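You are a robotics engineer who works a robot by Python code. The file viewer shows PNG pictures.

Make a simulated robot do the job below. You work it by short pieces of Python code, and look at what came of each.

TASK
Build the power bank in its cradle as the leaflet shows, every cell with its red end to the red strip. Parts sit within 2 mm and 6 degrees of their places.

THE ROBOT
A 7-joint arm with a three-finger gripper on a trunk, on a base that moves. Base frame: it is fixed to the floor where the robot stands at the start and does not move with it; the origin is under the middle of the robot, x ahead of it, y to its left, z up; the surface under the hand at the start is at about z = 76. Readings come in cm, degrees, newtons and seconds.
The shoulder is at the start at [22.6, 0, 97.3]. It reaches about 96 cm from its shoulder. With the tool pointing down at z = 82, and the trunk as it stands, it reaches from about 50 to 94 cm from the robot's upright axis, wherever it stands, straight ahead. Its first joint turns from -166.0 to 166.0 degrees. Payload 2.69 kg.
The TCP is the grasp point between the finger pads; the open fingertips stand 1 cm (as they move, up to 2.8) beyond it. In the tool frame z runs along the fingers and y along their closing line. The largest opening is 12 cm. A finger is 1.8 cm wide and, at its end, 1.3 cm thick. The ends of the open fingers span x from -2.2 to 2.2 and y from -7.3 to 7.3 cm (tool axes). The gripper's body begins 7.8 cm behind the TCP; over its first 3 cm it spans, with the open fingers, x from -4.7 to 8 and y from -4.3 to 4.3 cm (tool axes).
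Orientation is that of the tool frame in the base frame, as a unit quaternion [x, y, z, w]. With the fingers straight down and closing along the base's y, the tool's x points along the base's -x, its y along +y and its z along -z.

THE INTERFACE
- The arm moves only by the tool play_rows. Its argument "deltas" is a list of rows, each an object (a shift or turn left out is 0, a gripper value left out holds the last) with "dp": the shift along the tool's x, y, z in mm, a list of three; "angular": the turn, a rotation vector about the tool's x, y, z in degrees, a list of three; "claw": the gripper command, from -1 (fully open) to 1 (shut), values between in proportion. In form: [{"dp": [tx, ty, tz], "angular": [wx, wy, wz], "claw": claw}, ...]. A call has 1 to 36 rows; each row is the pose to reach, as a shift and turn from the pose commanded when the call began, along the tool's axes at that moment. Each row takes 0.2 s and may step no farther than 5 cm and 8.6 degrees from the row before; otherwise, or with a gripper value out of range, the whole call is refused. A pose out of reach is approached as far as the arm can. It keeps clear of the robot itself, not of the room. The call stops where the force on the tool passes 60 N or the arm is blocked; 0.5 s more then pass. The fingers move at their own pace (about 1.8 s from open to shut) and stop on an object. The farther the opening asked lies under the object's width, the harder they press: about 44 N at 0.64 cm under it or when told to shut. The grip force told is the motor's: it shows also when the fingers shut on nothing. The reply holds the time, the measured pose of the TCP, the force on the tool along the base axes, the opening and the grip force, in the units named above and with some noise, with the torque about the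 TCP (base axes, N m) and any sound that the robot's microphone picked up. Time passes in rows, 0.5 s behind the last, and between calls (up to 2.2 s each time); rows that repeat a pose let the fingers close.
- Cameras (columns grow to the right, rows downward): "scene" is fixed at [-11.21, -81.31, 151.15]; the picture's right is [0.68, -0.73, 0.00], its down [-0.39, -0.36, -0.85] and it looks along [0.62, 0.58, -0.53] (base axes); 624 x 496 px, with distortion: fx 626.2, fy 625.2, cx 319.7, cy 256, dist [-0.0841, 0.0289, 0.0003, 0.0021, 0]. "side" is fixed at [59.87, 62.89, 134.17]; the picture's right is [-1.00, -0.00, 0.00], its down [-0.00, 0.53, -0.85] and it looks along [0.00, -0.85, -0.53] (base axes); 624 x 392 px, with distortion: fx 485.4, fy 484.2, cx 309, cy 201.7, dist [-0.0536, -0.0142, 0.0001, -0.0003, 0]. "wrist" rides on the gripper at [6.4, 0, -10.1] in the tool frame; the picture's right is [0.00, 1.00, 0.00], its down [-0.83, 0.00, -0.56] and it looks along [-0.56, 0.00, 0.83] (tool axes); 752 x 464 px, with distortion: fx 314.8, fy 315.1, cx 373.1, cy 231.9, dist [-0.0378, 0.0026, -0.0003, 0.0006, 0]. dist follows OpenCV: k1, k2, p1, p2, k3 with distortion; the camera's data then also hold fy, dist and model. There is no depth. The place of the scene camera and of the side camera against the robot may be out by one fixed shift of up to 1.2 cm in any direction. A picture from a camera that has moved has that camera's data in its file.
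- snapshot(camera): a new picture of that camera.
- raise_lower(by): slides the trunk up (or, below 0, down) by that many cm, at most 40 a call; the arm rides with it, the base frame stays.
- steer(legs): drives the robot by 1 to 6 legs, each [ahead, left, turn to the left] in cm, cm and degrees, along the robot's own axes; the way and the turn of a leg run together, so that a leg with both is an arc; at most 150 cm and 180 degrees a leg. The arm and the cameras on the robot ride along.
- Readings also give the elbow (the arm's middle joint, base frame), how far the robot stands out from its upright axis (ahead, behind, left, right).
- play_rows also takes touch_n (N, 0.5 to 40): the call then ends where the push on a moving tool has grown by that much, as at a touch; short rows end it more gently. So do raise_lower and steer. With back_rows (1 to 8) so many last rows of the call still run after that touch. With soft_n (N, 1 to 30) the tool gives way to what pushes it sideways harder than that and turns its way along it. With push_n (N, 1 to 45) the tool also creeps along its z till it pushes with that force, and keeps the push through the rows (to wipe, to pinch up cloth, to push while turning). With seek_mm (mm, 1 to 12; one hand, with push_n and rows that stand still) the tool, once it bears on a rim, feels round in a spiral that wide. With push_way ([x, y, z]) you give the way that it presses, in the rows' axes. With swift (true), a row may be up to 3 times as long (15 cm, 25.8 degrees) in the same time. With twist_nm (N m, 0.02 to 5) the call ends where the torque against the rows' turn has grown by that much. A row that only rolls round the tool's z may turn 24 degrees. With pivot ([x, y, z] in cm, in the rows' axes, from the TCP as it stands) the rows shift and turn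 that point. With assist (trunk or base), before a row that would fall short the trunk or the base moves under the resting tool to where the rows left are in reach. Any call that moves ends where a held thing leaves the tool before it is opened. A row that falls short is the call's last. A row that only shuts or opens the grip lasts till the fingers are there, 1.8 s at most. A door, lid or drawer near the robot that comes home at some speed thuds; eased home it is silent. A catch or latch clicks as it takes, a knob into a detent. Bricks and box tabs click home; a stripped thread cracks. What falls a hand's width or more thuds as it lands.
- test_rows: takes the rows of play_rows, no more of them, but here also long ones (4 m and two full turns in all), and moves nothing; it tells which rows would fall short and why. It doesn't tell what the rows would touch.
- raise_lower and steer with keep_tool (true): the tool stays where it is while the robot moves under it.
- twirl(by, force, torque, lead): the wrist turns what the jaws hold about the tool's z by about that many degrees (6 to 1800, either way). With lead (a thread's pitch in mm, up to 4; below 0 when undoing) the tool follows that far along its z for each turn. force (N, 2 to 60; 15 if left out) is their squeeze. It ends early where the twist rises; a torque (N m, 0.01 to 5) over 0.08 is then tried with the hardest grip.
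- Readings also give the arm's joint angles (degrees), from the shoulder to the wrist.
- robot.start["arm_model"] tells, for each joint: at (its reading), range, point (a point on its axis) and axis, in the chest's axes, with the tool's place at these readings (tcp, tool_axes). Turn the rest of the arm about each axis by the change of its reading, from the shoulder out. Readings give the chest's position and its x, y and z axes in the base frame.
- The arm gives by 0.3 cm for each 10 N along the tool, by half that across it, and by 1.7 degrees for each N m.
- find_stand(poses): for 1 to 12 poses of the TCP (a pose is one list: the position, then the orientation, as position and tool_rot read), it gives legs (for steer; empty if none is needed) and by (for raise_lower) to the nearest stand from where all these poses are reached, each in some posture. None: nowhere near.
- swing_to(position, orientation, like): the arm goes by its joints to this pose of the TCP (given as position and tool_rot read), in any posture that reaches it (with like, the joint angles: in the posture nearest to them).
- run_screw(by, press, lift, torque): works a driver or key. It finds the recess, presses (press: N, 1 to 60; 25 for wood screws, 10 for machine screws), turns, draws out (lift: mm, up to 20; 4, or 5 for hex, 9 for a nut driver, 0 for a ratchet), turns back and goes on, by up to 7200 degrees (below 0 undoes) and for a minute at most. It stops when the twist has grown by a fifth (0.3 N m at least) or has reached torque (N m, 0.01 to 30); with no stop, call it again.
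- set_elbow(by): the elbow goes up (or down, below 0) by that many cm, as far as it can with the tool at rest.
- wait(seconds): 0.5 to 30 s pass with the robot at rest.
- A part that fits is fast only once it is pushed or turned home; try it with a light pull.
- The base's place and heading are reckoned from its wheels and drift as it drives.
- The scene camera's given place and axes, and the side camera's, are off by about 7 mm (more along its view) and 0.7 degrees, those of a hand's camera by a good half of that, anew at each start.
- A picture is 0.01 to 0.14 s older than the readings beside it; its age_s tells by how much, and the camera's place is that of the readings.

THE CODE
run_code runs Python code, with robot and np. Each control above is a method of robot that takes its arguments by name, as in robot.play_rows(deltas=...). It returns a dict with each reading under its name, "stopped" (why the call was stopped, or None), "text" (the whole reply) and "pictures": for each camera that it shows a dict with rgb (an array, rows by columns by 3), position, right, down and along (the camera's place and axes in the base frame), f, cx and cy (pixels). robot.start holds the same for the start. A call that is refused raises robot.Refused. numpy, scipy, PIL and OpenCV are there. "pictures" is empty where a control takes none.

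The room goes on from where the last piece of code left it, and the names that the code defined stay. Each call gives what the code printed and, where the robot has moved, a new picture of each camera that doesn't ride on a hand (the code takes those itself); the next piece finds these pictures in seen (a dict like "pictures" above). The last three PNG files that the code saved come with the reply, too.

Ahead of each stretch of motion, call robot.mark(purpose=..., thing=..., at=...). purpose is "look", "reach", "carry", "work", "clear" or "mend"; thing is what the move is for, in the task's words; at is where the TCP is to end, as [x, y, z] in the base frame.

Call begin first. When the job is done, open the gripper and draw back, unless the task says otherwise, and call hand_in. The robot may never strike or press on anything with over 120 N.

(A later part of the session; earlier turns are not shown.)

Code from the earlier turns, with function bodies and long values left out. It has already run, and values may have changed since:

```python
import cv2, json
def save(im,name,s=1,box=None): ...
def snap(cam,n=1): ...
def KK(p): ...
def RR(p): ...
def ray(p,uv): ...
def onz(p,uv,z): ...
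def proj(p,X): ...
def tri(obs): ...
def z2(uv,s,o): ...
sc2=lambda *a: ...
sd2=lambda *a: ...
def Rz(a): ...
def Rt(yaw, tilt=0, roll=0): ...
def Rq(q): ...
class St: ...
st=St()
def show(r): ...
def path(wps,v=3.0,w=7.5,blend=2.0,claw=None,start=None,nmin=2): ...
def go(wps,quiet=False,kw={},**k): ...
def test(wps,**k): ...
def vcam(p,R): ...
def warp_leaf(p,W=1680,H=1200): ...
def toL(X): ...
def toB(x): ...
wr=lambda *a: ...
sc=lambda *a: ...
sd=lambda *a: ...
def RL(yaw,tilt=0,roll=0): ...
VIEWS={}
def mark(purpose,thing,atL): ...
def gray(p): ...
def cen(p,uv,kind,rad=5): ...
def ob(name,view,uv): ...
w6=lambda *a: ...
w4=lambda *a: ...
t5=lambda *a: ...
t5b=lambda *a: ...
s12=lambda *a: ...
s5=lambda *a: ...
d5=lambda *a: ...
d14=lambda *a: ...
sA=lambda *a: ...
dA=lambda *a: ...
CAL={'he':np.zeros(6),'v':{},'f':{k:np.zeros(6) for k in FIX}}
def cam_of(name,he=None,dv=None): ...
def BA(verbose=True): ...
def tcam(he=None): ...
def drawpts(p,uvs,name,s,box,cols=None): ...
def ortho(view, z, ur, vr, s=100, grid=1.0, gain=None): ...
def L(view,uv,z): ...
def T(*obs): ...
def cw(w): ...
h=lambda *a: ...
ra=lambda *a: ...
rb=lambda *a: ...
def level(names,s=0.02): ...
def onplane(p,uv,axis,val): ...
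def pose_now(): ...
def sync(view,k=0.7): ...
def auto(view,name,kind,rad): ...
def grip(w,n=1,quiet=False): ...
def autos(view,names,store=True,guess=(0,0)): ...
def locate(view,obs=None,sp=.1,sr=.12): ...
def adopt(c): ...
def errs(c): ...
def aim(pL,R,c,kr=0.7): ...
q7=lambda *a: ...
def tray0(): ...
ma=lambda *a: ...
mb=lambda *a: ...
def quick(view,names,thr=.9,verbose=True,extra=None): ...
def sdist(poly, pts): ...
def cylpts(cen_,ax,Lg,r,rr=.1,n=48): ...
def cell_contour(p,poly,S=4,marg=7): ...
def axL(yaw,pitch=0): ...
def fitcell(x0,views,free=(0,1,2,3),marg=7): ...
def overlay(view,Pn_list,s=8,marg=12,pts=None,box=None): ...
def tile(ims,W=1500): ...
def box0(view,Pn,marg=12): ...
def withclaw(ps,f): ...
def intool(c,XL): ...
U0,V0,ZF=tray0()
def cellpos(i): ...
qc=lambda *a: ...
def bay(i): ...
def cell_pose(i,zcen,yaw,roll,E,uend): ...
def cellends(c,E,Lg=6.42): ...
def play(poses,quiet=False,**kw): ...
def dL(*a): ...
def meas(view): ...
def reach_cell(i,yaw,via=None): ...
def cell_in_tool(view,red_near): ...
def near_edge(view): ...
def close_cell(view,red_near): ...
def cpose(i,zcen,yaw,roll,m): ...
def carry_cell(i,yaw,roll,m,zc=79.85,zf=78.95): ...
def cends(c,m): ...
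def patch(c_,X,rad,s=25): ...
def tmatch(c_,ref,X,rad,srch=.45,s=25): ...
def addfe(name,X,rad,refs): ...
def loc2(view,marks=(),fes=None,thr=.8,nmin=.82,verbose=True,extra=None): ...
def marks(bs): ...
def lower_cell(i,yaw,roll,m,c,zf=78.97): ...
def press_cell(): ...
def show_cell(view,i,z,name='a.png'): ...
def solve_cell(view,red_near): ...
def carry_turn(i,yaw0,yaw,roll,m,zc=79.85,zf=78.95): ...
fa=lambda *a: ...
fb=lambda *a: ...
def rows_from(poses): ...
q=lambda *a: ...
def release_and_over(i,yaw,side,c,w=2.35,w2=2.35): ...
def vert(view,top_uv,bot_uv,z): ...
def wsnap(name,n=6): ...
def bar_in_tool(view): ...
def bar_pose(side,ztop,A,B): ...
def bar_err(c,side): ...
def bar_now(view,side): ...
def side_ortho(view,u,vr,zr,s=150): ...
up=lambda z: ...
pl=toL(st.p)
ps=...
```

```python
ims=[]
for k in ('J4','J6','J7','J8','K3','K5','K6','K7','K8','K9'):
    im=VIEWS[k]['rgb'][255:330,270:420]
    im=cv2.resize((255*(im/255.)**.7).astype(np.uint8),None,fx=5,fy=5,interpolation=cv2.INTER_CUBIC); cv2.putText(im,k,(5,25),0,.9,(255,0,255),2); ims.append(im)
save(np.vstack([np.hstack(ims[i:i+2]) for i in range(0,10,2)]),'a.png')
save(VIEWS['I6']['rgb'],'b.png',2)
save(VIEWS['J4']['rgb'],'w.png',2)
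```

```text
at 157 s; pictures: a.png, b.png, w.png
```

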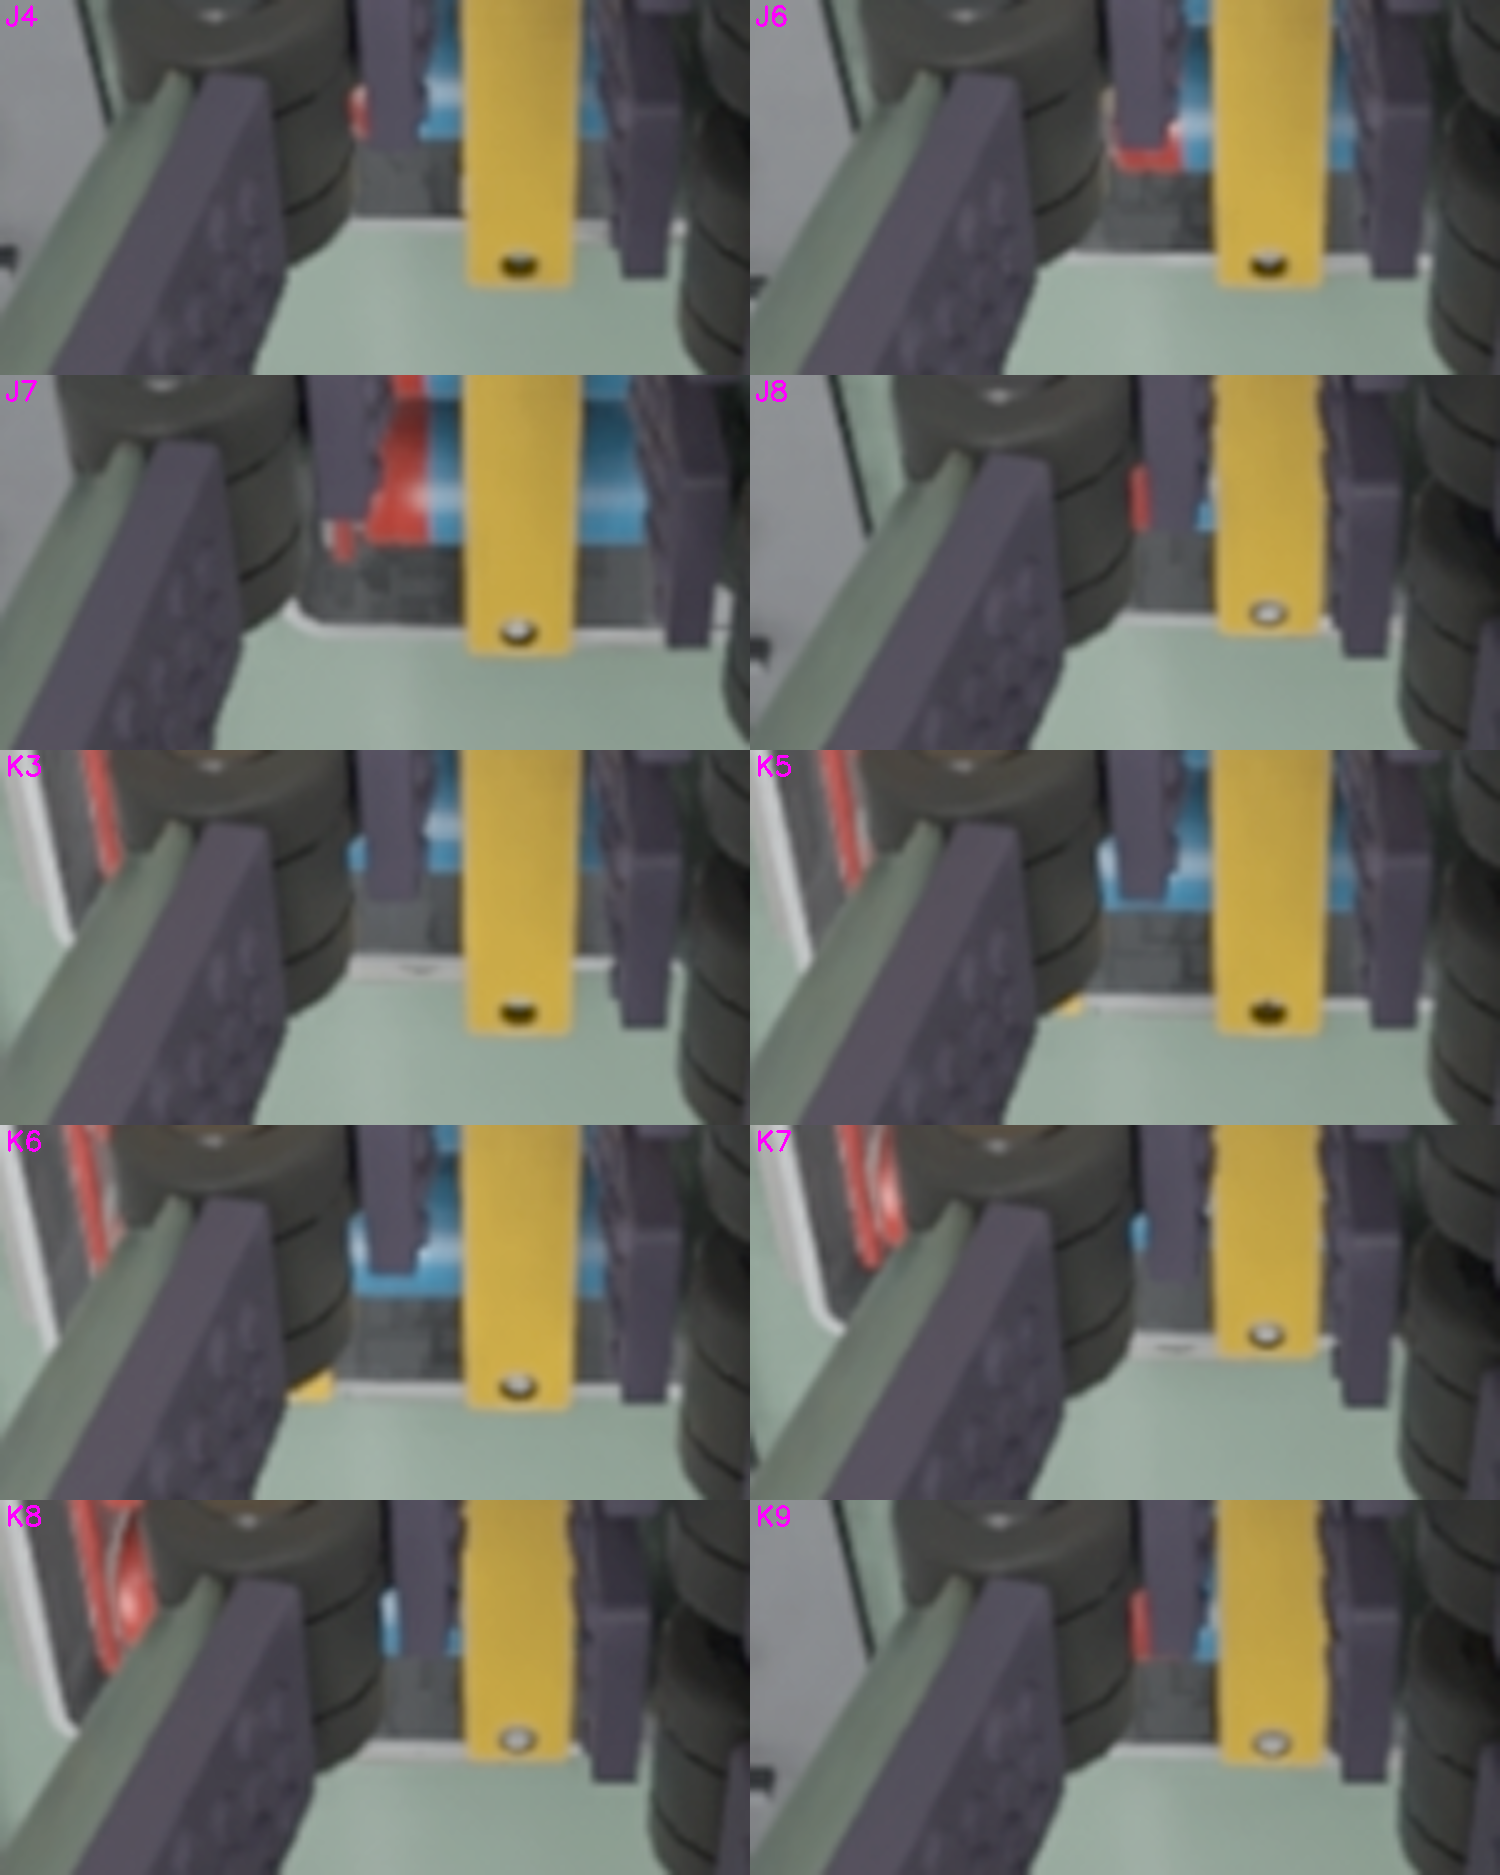

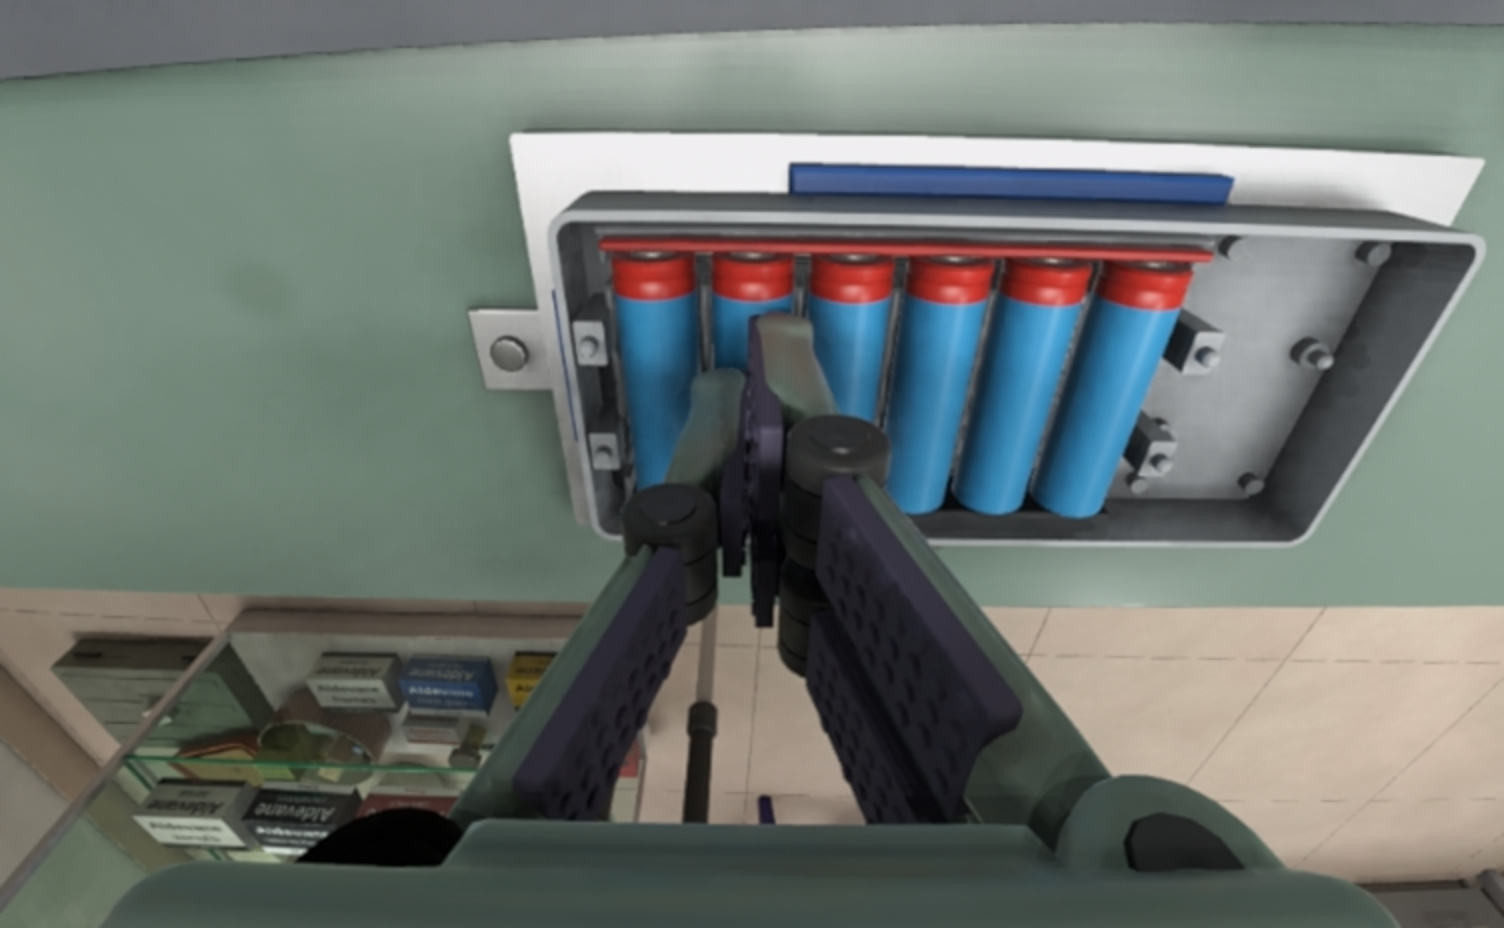

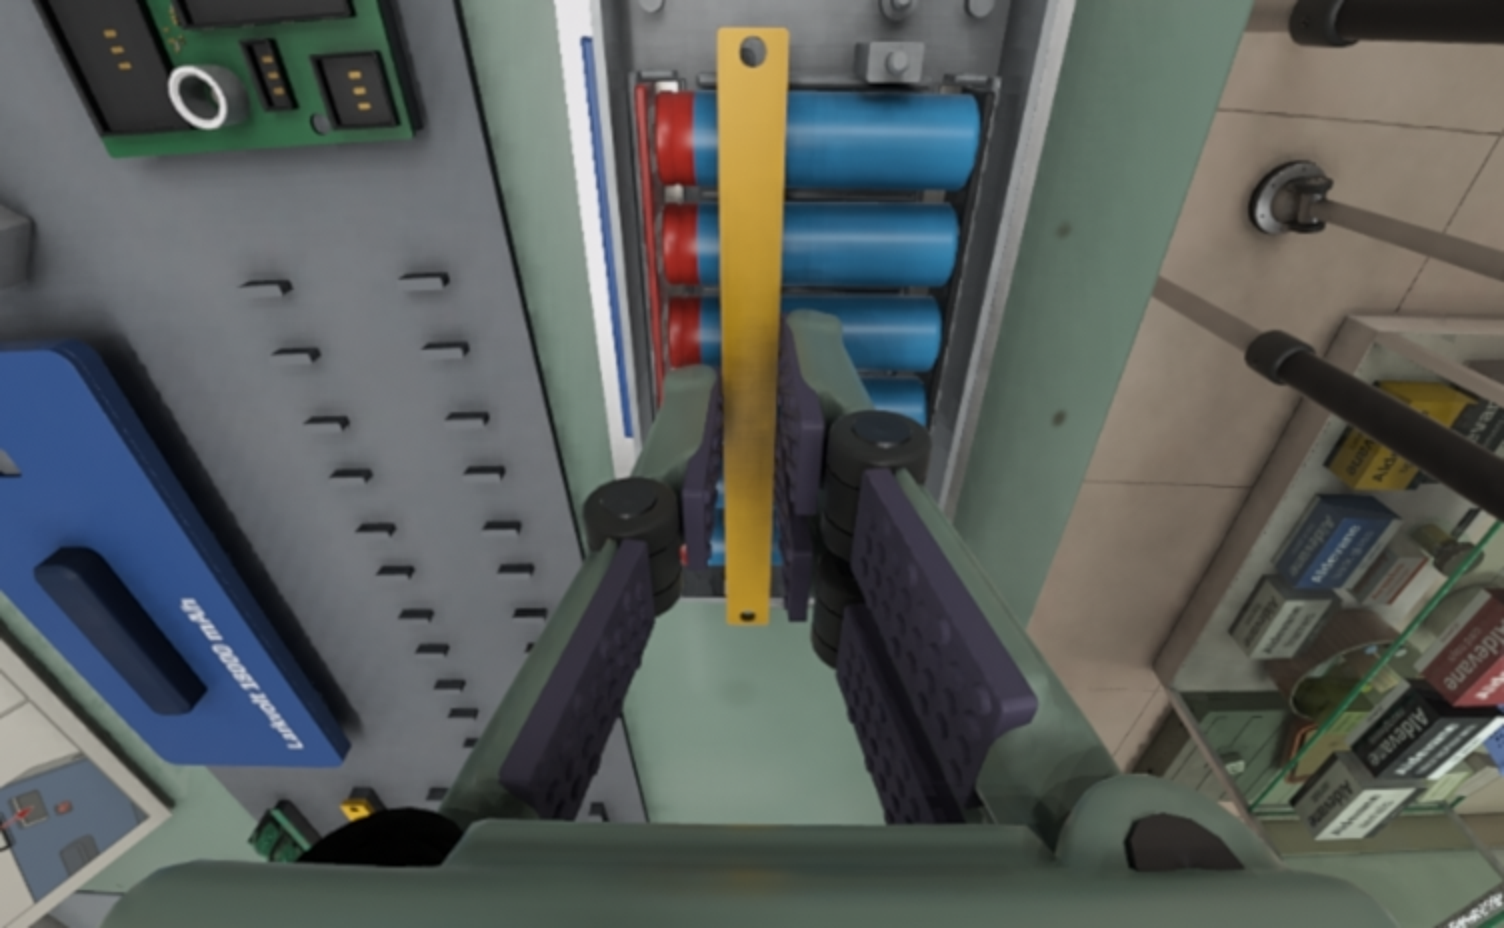

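```python
S_pre=snap('scene',10); D_pre=snap('side',10)
pl=toL(st.p)
mark('work','yellow bar 1',[pl[0],pl[1],81.25])
r=play(path([(toB([pl[0],pl[1],81.25]),st.R)],v=.3),touch_n=16)
wsnap('K10'); c=loc2('K10',['gFuse','gLed']); print(bar_now('K10',-1),bar_now('K10',1))
S_post=snap('scene',10)
save(VIEWS['K10']['rgb'],'w.png',2)
box=(265,285,375,380)
a=S_pre['rgb'][285:380,265:375]; b=S_post['rgb'][285:380,265:375]
save(np.hstack([a,b]),'a.png',7)
```

```text
t 157.4 pL [ 0.86  1.92 82.07] cmd [ 0.81  1.96 81.25] F [-0.   1.8 17.3] T [ 0.03  0.08 -0.01] w 0.67 gf 0.1 j [-37.5, 102.3, 81.7, 127.7, 75.5, 88.9, 16.2]
loc K10 spot spot2 tube pcbNL gFuse gLed | d [-0.03  0.06 -0.02] max 0.3 rel [ 1.435 -0.059 82.06 ] err [ 0.05 -0.07  0.81] rot [ 0.1  -0.4   0.04]
[array([-0.33, -0.33]), array([-0.1 , -0.04])] [array([-0.32, -0.32]), array([0.48, 0.48])]
at 157 s; pictures: scene, side, w.png, a.png
```

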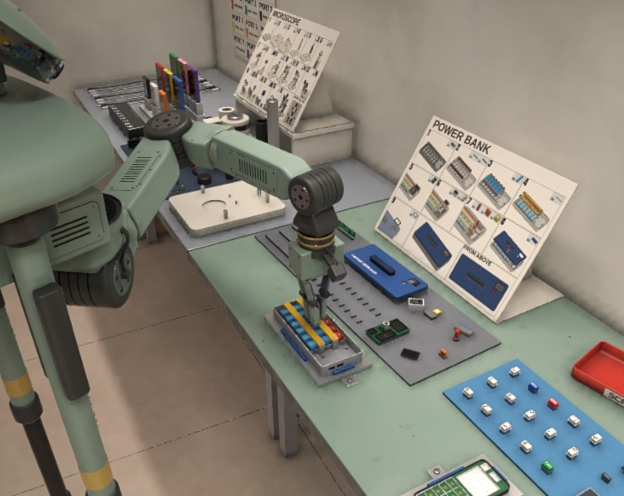

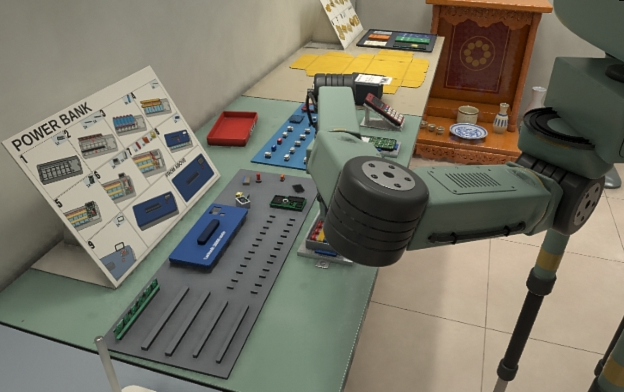

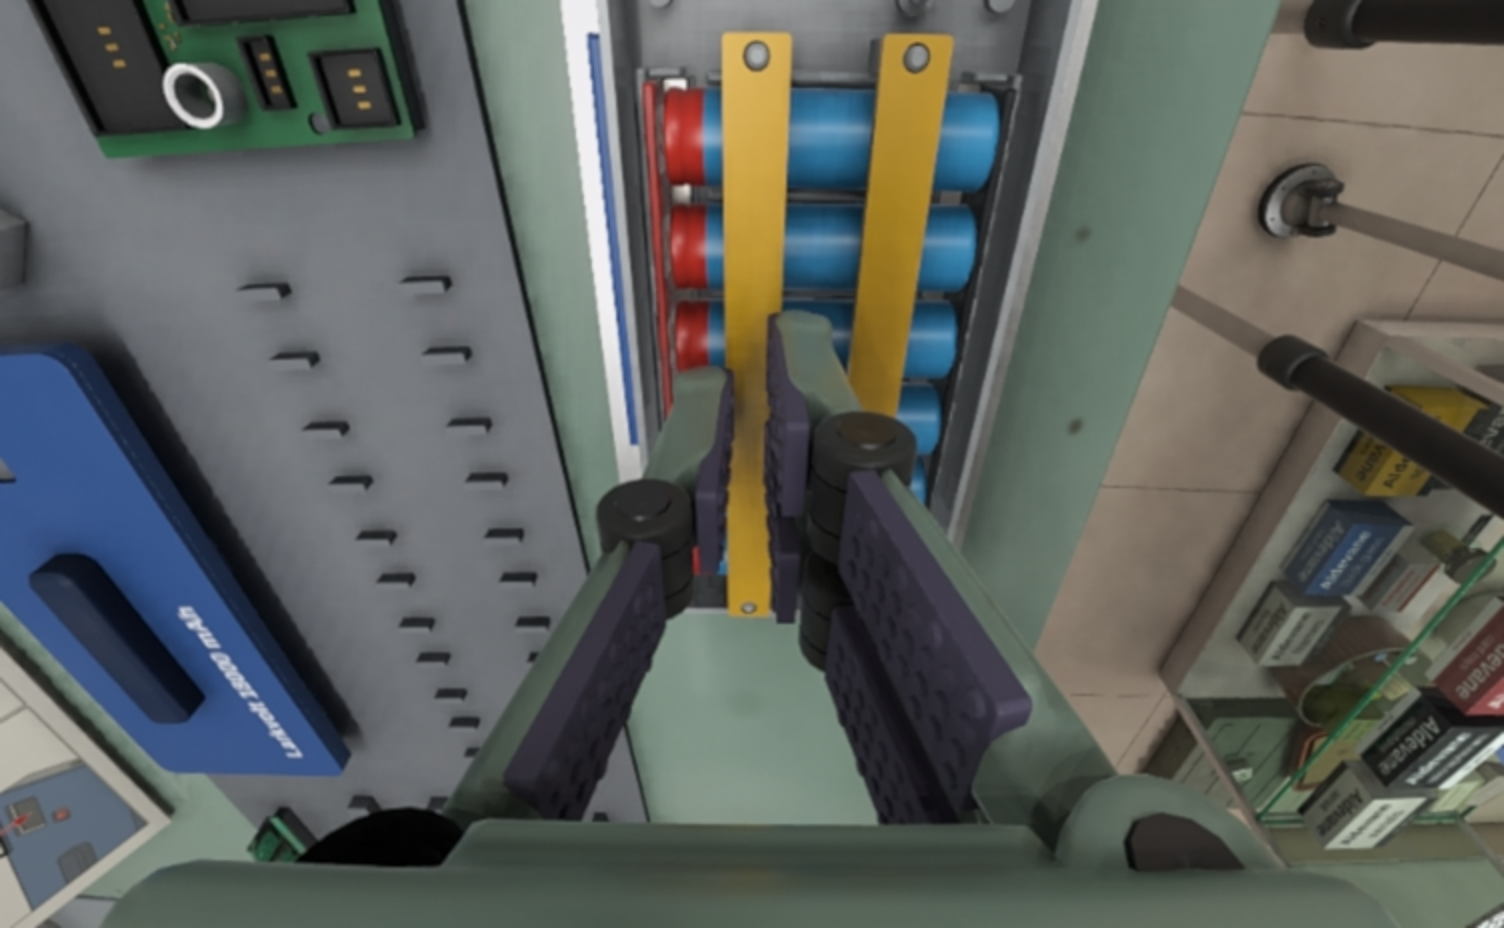

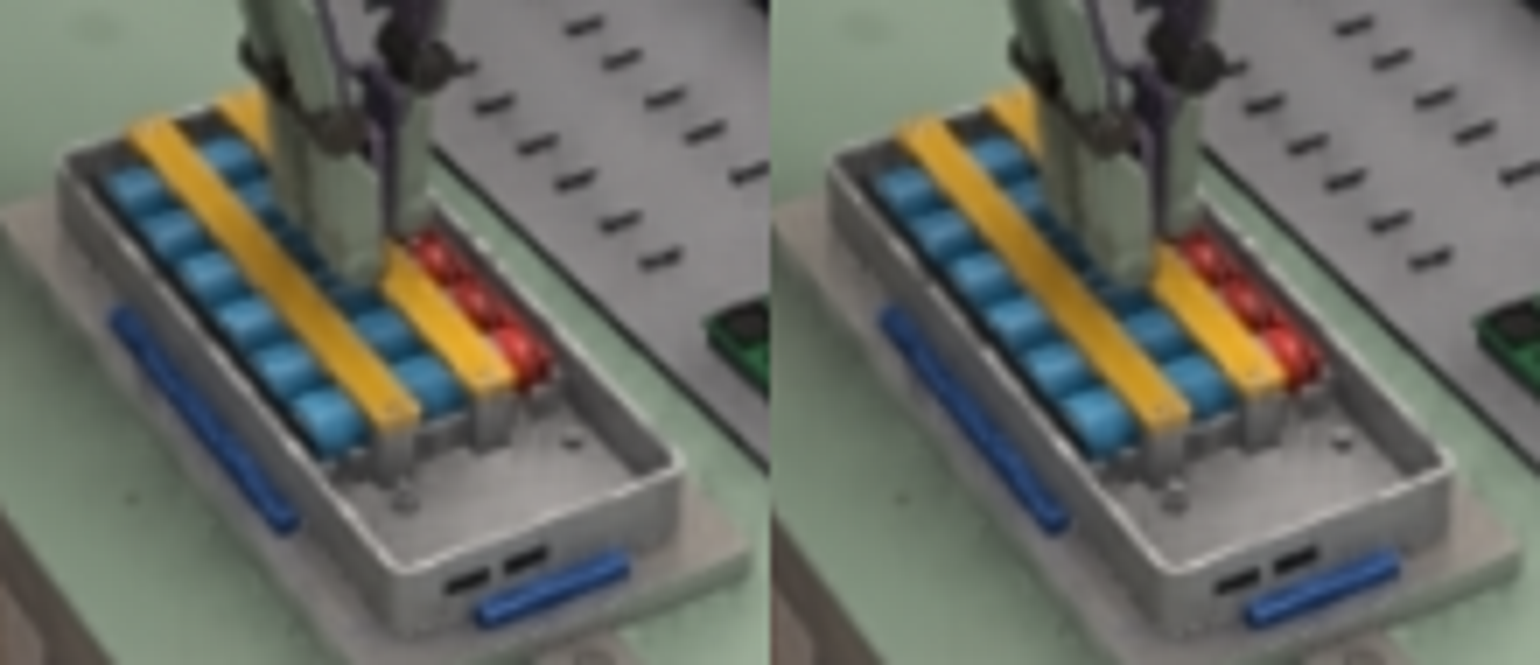

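```python
mark('work','yellow bar 1',[pl[0],pl[1],82.6])
for i,z in enumerate((81.85,82.0,82.1,82.25,82.6)):
    r=play(path([(toB([pl[0],pl[1],z]),st.R)],v=.5,nmin=1))
    k=f'K1{i+1}'; wsnap(k); c=loc2(k,['gFuse','gLed']); print(bar_now(k,-1),bar_now(k,1))
    if 'heard' in r['text']: break
save(VIEWS[k]['rgb'],'w.png',2)
```

```text
t 158.2 pL [ 0.85  1.92 82.1 ] cmd [ 0.81  1.96 81.85] F [ 1.8 -1.1  5. ] T [-0.   -0.06 -0.01] w 0.67 gf 0.1 j [-37.6, 102.3, 81.5, 127.8, 75.4, 88.9, 16.2]
loc K11 spot spot2 tube pcbNL gFuse gLed | d [-0.03  0.06 -0.02] max 0.3 rel [ 1.423 -0.056 82.083] err [ 0.04 -0.07  0.23] rot [ 0.05 -0.4   0.04]
[array([-0.33, -0.33]), array([-0.1 , -0.01])] [array([-0.32, -0.32]), array([0.48, 0.49])]
t 158.5 pL [ 0.85  1.92 82.11] cmd [ 0.81  1.96 82.  ] F [0.1 0.4 1.5] T [ 0.02 -0.02  0.03] w 0.67 gf 0.0 j [-37.6, 102.3, 81.5, 127.8, 75.3, 89.0, 16.2]
loc K12 spot spot2 tube pcbNL gFuse gLed | d [-0.03  0.06 -0.01] max 0.3 rel [ 1.425 -0.054 82.089] err [ 0.04 -0.07  0.09] rot [ 0.04 -0.35  0.05]
[array([-0.33, -0.33]), array([-0.1 ,  0.05])] [array([-0.32, -0.32]), array([0.49, 0.49])]
t 159.1 pL [ 0.82  1.94 82.13] cmd [ 0.81  1.96 82.1 ] F [-0.3  0.1  0.1] T [-0.05  0.03  0.  ] w 0.72 gf 0.1 j [-37.6, 102.4, 81.5, 127.8, 75.2, 89.0, 16.2]
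loc K13 spot spot2 tube pcbNL gFuse gLed | d [-0.03  0.06 -0.01] max 0.3 rel [ 1.381 -0.041 82.113] err [-0.   -0.05  0.01] rot [ 0.09 -0.24  0.03]
[array([-0.33, -0.33]), array([-0.1 ,  0.14])] [array([-0.32, -0.32]), array([0.49, 0.48])]
t 159.7 pL [ 0.78  2.04 82.34] cmd [ 0.81  1.96 82.25] F [-0.2 -0.6  0.4] T [-0.03  0.01  0.02] w 0.72 gf 0.0 j [-37.6, 102.5, 81.3, 127.7, 75.0, 89.1, 16.2]
loc K14 spot spot2 tube pcbNL gFuse gLed | d [-0.04  0.03  0.03] max 0.3 rel [ 1.369 -0.034 82.264] err [-0.01 -0.04  0.01] rot [ 0.   -0.3   0.03]
[array([-0.33, -0.32]), array([-0.1 ,  0.26])] [array([-0.31, -0.31]), array([0.46, 0.47])]
t 160.4 pL [ 0.82  1.96 82.72] cmd [ 0.81  1.96 82.6 ] F [ 0.4 -0.8 -0.5] T [-0.02 -0.03 -0.01] w 0.72 gf 0.0 j [-37.6, 102.7, 80.8, 127.6, 74.6, 89.4, 16.3]
loc K15 spot spot2 tube pcbNL gFuse gLed | d [-0.08 -0.05 -0.02] max 0.2 rel [ 1.358 -0.047 82.602] err [-0.03 -0.06  0.  ] rot [ 0.06 -0.33  0.02]
[array([-0.33, -0.33]), array([-0.1 ,  0.08])] [array([-0.32, -0.32]), array([0.51, 0.49])]
at 160 s; pictures: scene, side, w.png
```

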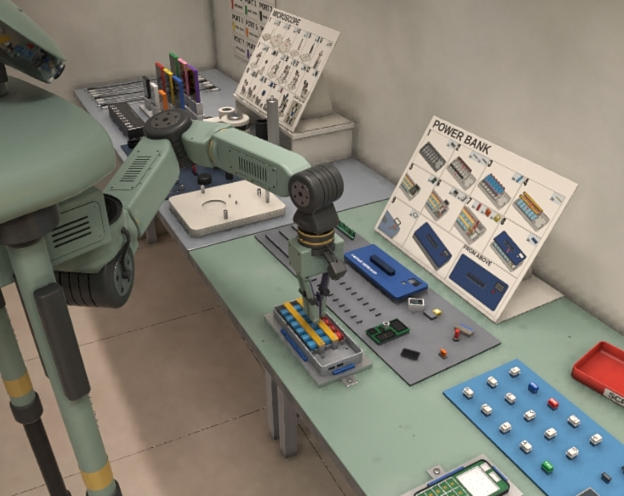

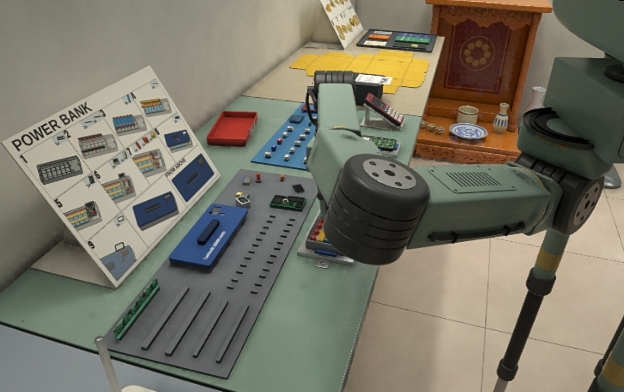

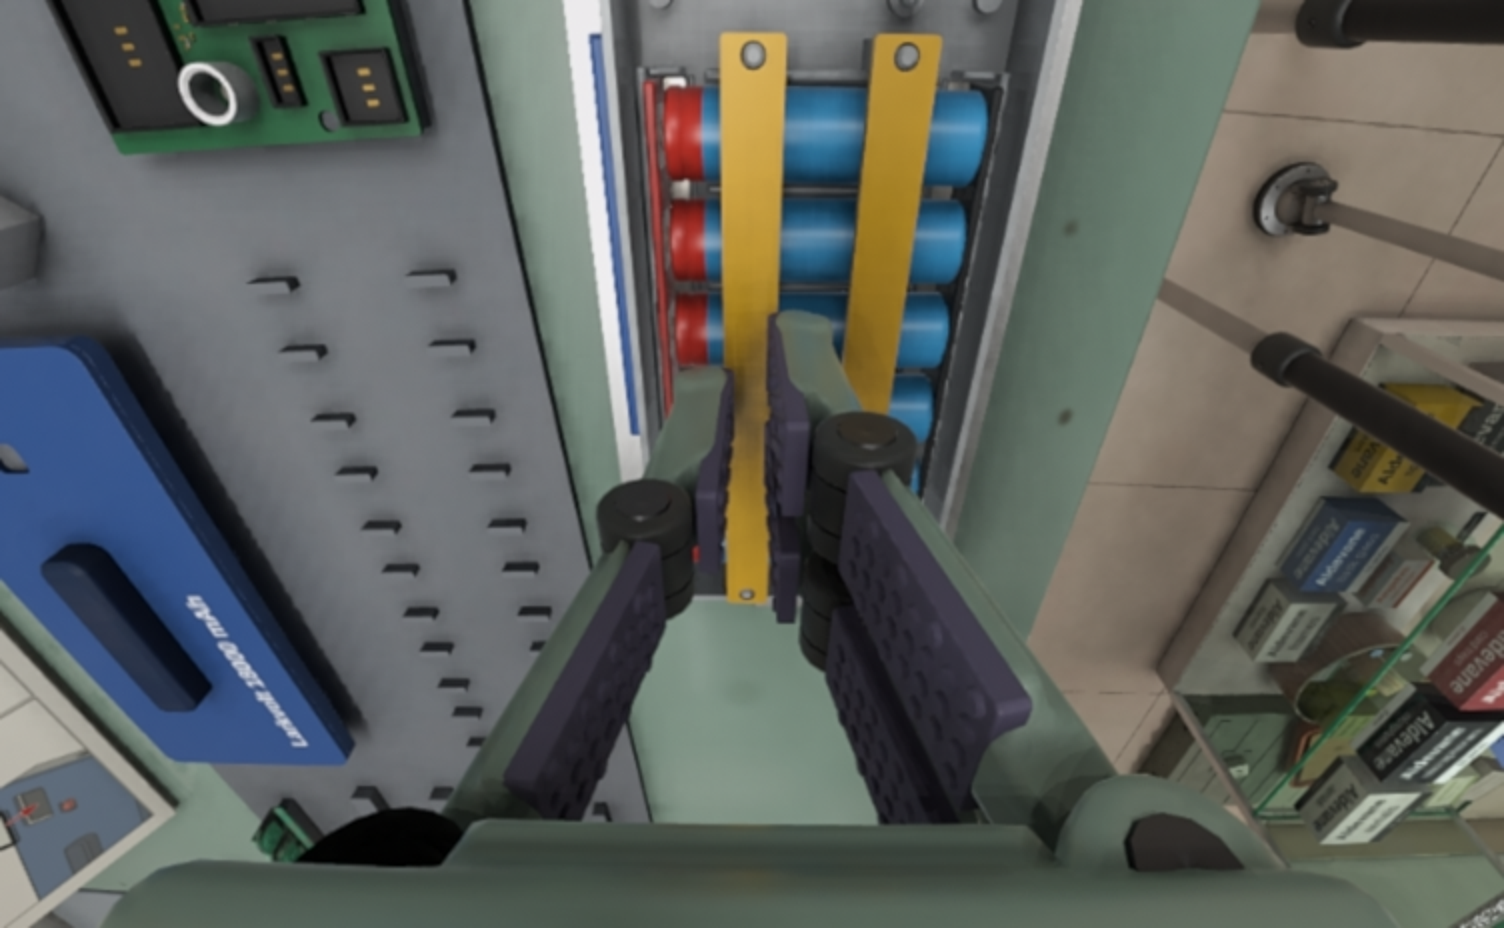

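```python
mark('mend','yellow bar 2',[pl[0]-2.8,pl[1],81.25])
ps=path([(toB([pl[0]-.6,pl[1],82.8]),st.R),(toB([pl[0]-2.78,pl[1]+.03,82.8]),st.R),(toB([pl[0]-2.78,pl[1]+.03,82.45]),st.R)],v=.9,blend=.4)
r=play(ps)
wsnap('K16'); c=loc2('K16',['gFuse','gLed']); print(bar_now('K16',-1),bar_now('K16',1))
r=play(path([(toB([pl[0]-2.78,pl[1]+.03,81.25]),st.R)],v=.4),touch_n=22)
wsnap('K17'); c=loc2('K17',['gFuse','gLed']); print(bar_now('K17',-1),bar_now('K17',1))
save(VIEWS['K17']['rgb'],'w.png',2)
```

```text
t 162.0 pL [-2.01  2.04 82.52] cmd [-1.97  1.99 82.45] F [0.6 0.1 0.2] T [ 0.01 -0.05  0.01] w 0.72 gf 0.0 j [-39.4, 102.3, 79.3, 132.4, 73.9, 89.5, 13.1]
loc K16 spot spot2 tube pcbNL gFuse gLed | d [-0.04 -0.01 -0.04] max 0.4 rel [-1.381 -0.04  82.435] err [ 0.02 -0.08 -0.02] rot [ 0.07 -0.36 -0.03]
[array([-0.33, -0.32]), array([0.47, 0.45])] [array([-0.32, -0.32]), array([-0.09, -0.1 ])]
t 163.2 pL [-1.78  2.12 82.12] cmd [-1.97  1.99 81.25] F [ 0.8  0.  20.8] T [-0.01  0.03 -0.01] w 0.72 gf 0.2 j [-39.4, 102.0, 79.9, 132.7, 74.8, 89.0, 13.0]
   > heard: snap
loc K17 spot spot2 tube gFuse gLed | d [-0.06 -0.03 -0.09] max 0.8 rel [-1.363 -0.018 82.039] err [ 0.03 -0.06  0.79] rot [-0.05 -0.5   0.05]
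[array([-0.33, -0.32]), array([0.44, 0.45])] [array([-0.33, -0.32]), array([-0.1, -0.1])]
at 163 s; pictures: scene, side, w.png
```

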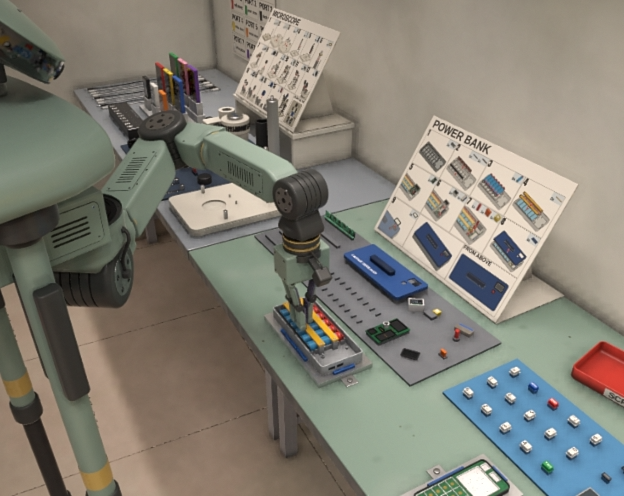

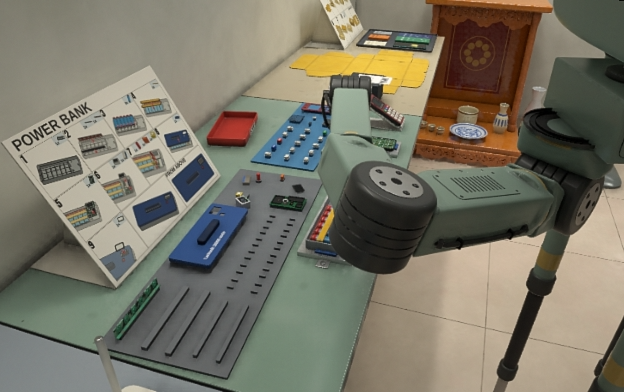

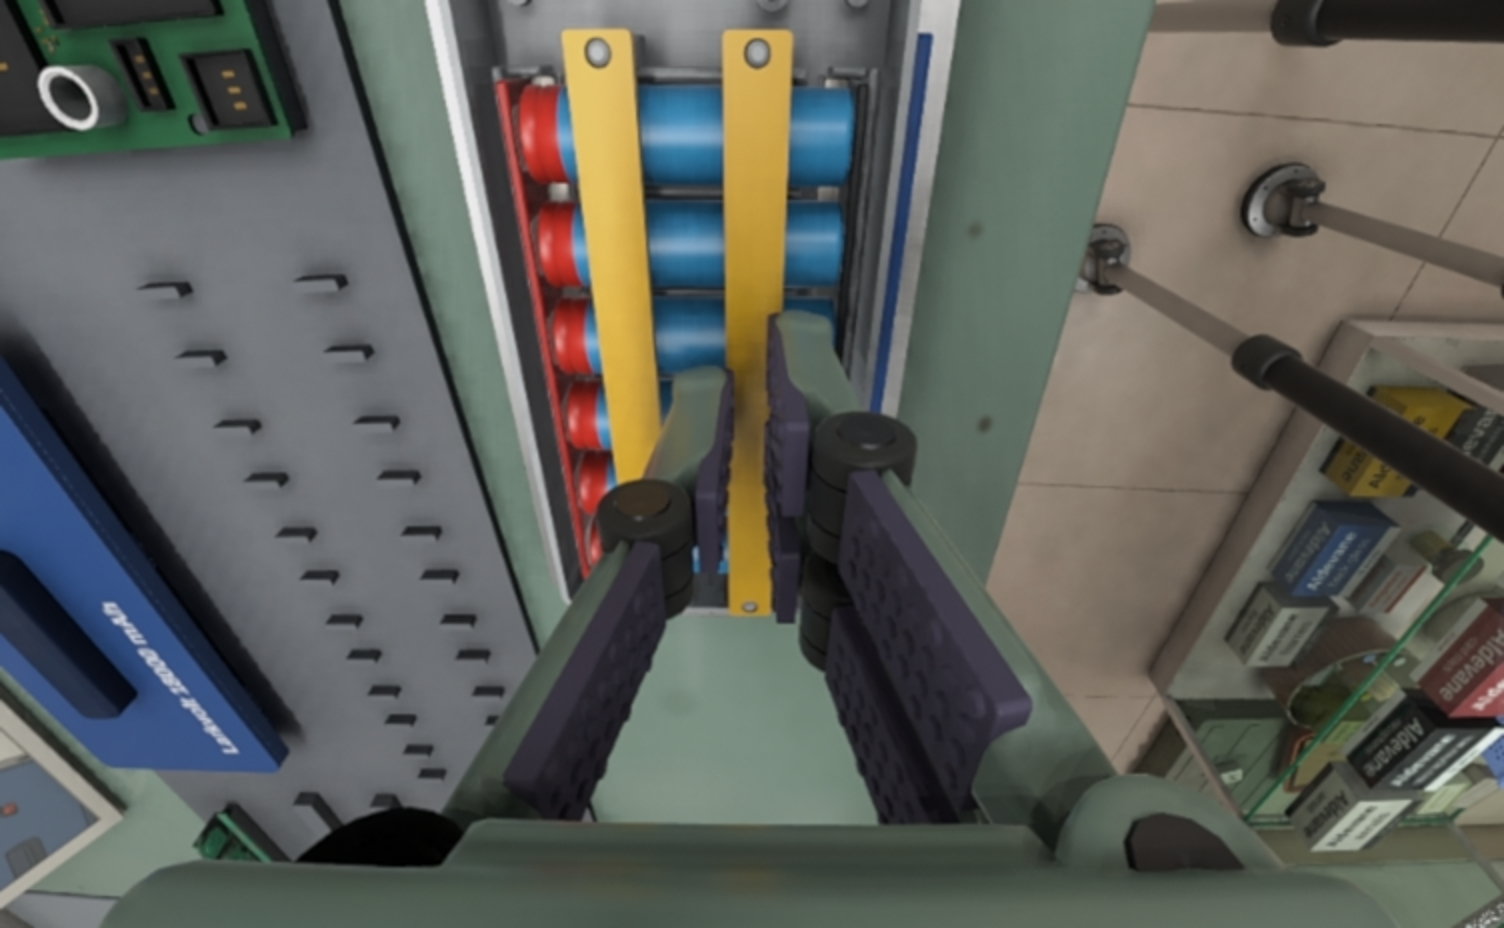

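```python
pl=toL(st.p)
mark('clear','yellow bar 2',[pl[0],pl[1],82.7])
r=play([(toB([pl[0],pl[1],z]),st.R,None) for z in (81.5,81.72,81.88,81.98,82.06,82.14,82.3,82.7)])
wsnap('K18'); c=loc2('K18',['gFuse','gLed']); print(bar_now('K18',-1),bar_now('K18',1))
ims=[]
for k in VIEWS:
    cc=cam_of(k); X=toB([11.9,-5.2,77.3]); uv=proj(cc,X); d=np.linalg.norm(X-cc['position'])
    if 20<uv[0]<730 and 20<uv[1]<440 and (X-cc['position'])@cc['along']>0: print(k,toL(cc['position']).round(1),uv.round(),round(d,1),k in CAL['v'],end=' | ')
```

```text
t 165.2 pL [-1.92  2.14 82.89] cmd [-1.97  1.99 82.7 ] F [ 0.3 -0.1 -0.2] T [-0.    0.01 -0.03] w 0.72 gf 0.1 j [-39.4, 102.5, 78.8, 132.3, 73.5, 89.6, 13.1]
loc K18 spot spot2 tube pcbNL gFuse gLed | d [-0.01 -0.02  0.03] max 0.4 rel [-1.361 -0.03  82.747] err [ 0.04 -0.07  0.05] rot [ 0.01 -0.21  0.02]
[array([-0.32, -0.32]), array([0.45, 0.45])] [array([-0.33, -0.33]), array([ 0.24, -0.1 ])]
W0 [ -6.6  -3.5 108.6] [311. 203.] 36.4 True | T1 [ 2.1 -5.9 95. ] [178.  44.] 20.3 True | T1b [ 2.1 -5.8 95. ] [177.  42.] 20.3 False | R4 [ 3.  -5.3 93.3] [170.  24.] 18.3 True | R6 [ 2.9 -5.1 91.8] [145.  24.] 17.1 True | R7 [ 2.8 -5.  91.9] [145.  23.] 17.2 True | M1 [-7.5  1.9 91.6] [273. 344.] 25.1 True | M2 [-8.5  1.8 90.1] [272. 371.] 25.1 True | M3 [-6.3  1.9 90.1] [266. 352.] 23.3 True | C1 [ 4.6  1.1 89.7] [229. 208.] 15.7 True | C2 [ 4.6  0.9 89.7] [234. 207.] 15.7 True | C3 [-7.4  0.5 91.8] [359. 330.] 24.9 True | C4 [-7.3  0.4 90.9] [358. 338.] 24.2 True | C5 [-7.4  0.4 90.9] [356. 340.] 24.3 True | C6 [-7.3  0.4 91.1] [357. 338.] 24.3 True | C7 [-7.5 -1.7 91.9] [325. 338.] 24.5 True | E1 [ 4.3  9.2 89.6] [ 56. 209.] 20.4 False | E2 [ 3.9  9.4 89.7] [ 59. 210.] 20.8 False | E3 [-7.5  1.9 91.9] [331. 326.] 25.3 True | E4 [-7.4  2.  91.2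] [329. 333.] 24.8 True | E5 [-7.4  0.4 93.1] [298. 327.] 25.6 True | E6 [-7.5  0.4 91.8] [296. 339.] 24.8 True | F1 [ 4.2  5.1 89.6] [144. 213.] 17.7 False | F2 [ 4.2  5.1 89.7] [148. 211.] 17.9 False | G3 [-7.6  6.2 91.9] [281. 315.] 26.9 True | G4 [-7.4  6.2 91.1] [275. 321.] 26.3 True | G5 [-7.4  4.8 93.1] [243. 324.] 26.9 True | G6 [-7.5  4.8 91.9] [239. 337.] 26.2 True | J4 [ 0.7 -5.  92.6] [108.  20.] 18.9 True | J5 [ 0.9 -5.  92.2] [106.  22.] 18.6 True | K3 [-2.  -4.9 92.7] [51. 21.] 20.8 True | K5 [-1.9 -5.  92.1] [41. 22.] 20.3 True | K6 [-1.9 -4.9 91.9] [35. 20.] 20.1 True | K7 [-2.  -4.9 92.7] [52. 20.] 20.7 True | K8 [-2.  -4.9 92.1] [40. 20.] 20.3 True | K16 [-1.9 -4.9 92.5] [49. 21.] 20.5 True | K17 [-1.9 -4.9 92.1] [43. 20.] 20.3 True | K18 [-1.9 -4.9 92.8] [55. 21.] 20.7 True |
at 165 s; pictures: scene, side
```

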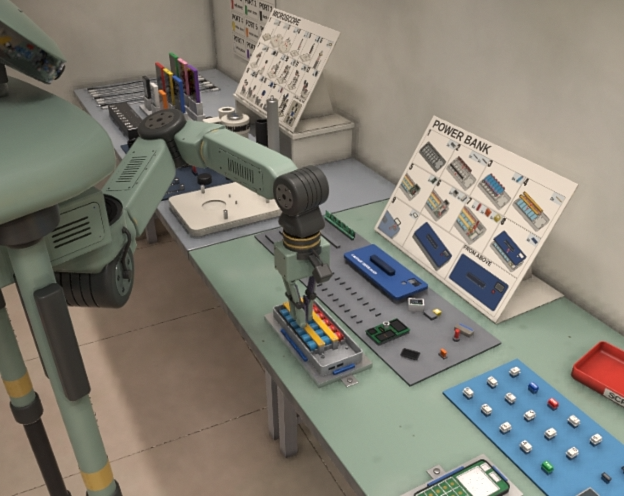

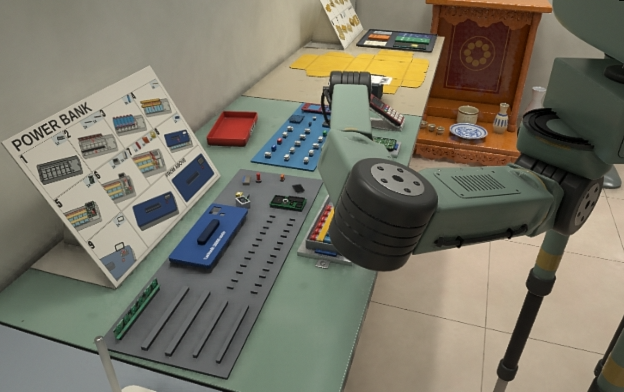

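```python
def crop(view,XL,rad,s=8,gain=.7):
    cc=cam_of(view); uv=proj(cc,toB(XL)); x0=int(max(0,uv[0]-rad[0])); y0=int(max(0,uv[1]-rad[1]))
    im=cc['rgb'][y0:y0+2*rad[1],x0:x0+2*rad[0]]
    im=cv2.resize((255*(im/255.)**gain).astype(np.uint8),None,fx=s,fy=s,interpolation=cv2.INTER_CUBIC); cv2.putText(im,f'{view} o=({x0},{y0}) s={s}',(5,22),0,.7,(255,0,255),2)
    return im
save(crop('C1',[11.9,-5.2,77.3],(80,90),8),'a.png')
save(crop('T1',[11.9,-5.2,77.3],(80,50),9),'b.png')
save(crop('M3',[11.9,-5.2,77.3],(60,40),12),'w.png')
```

```text
at 165 s; pictures: a.png, b.png, w.png
```

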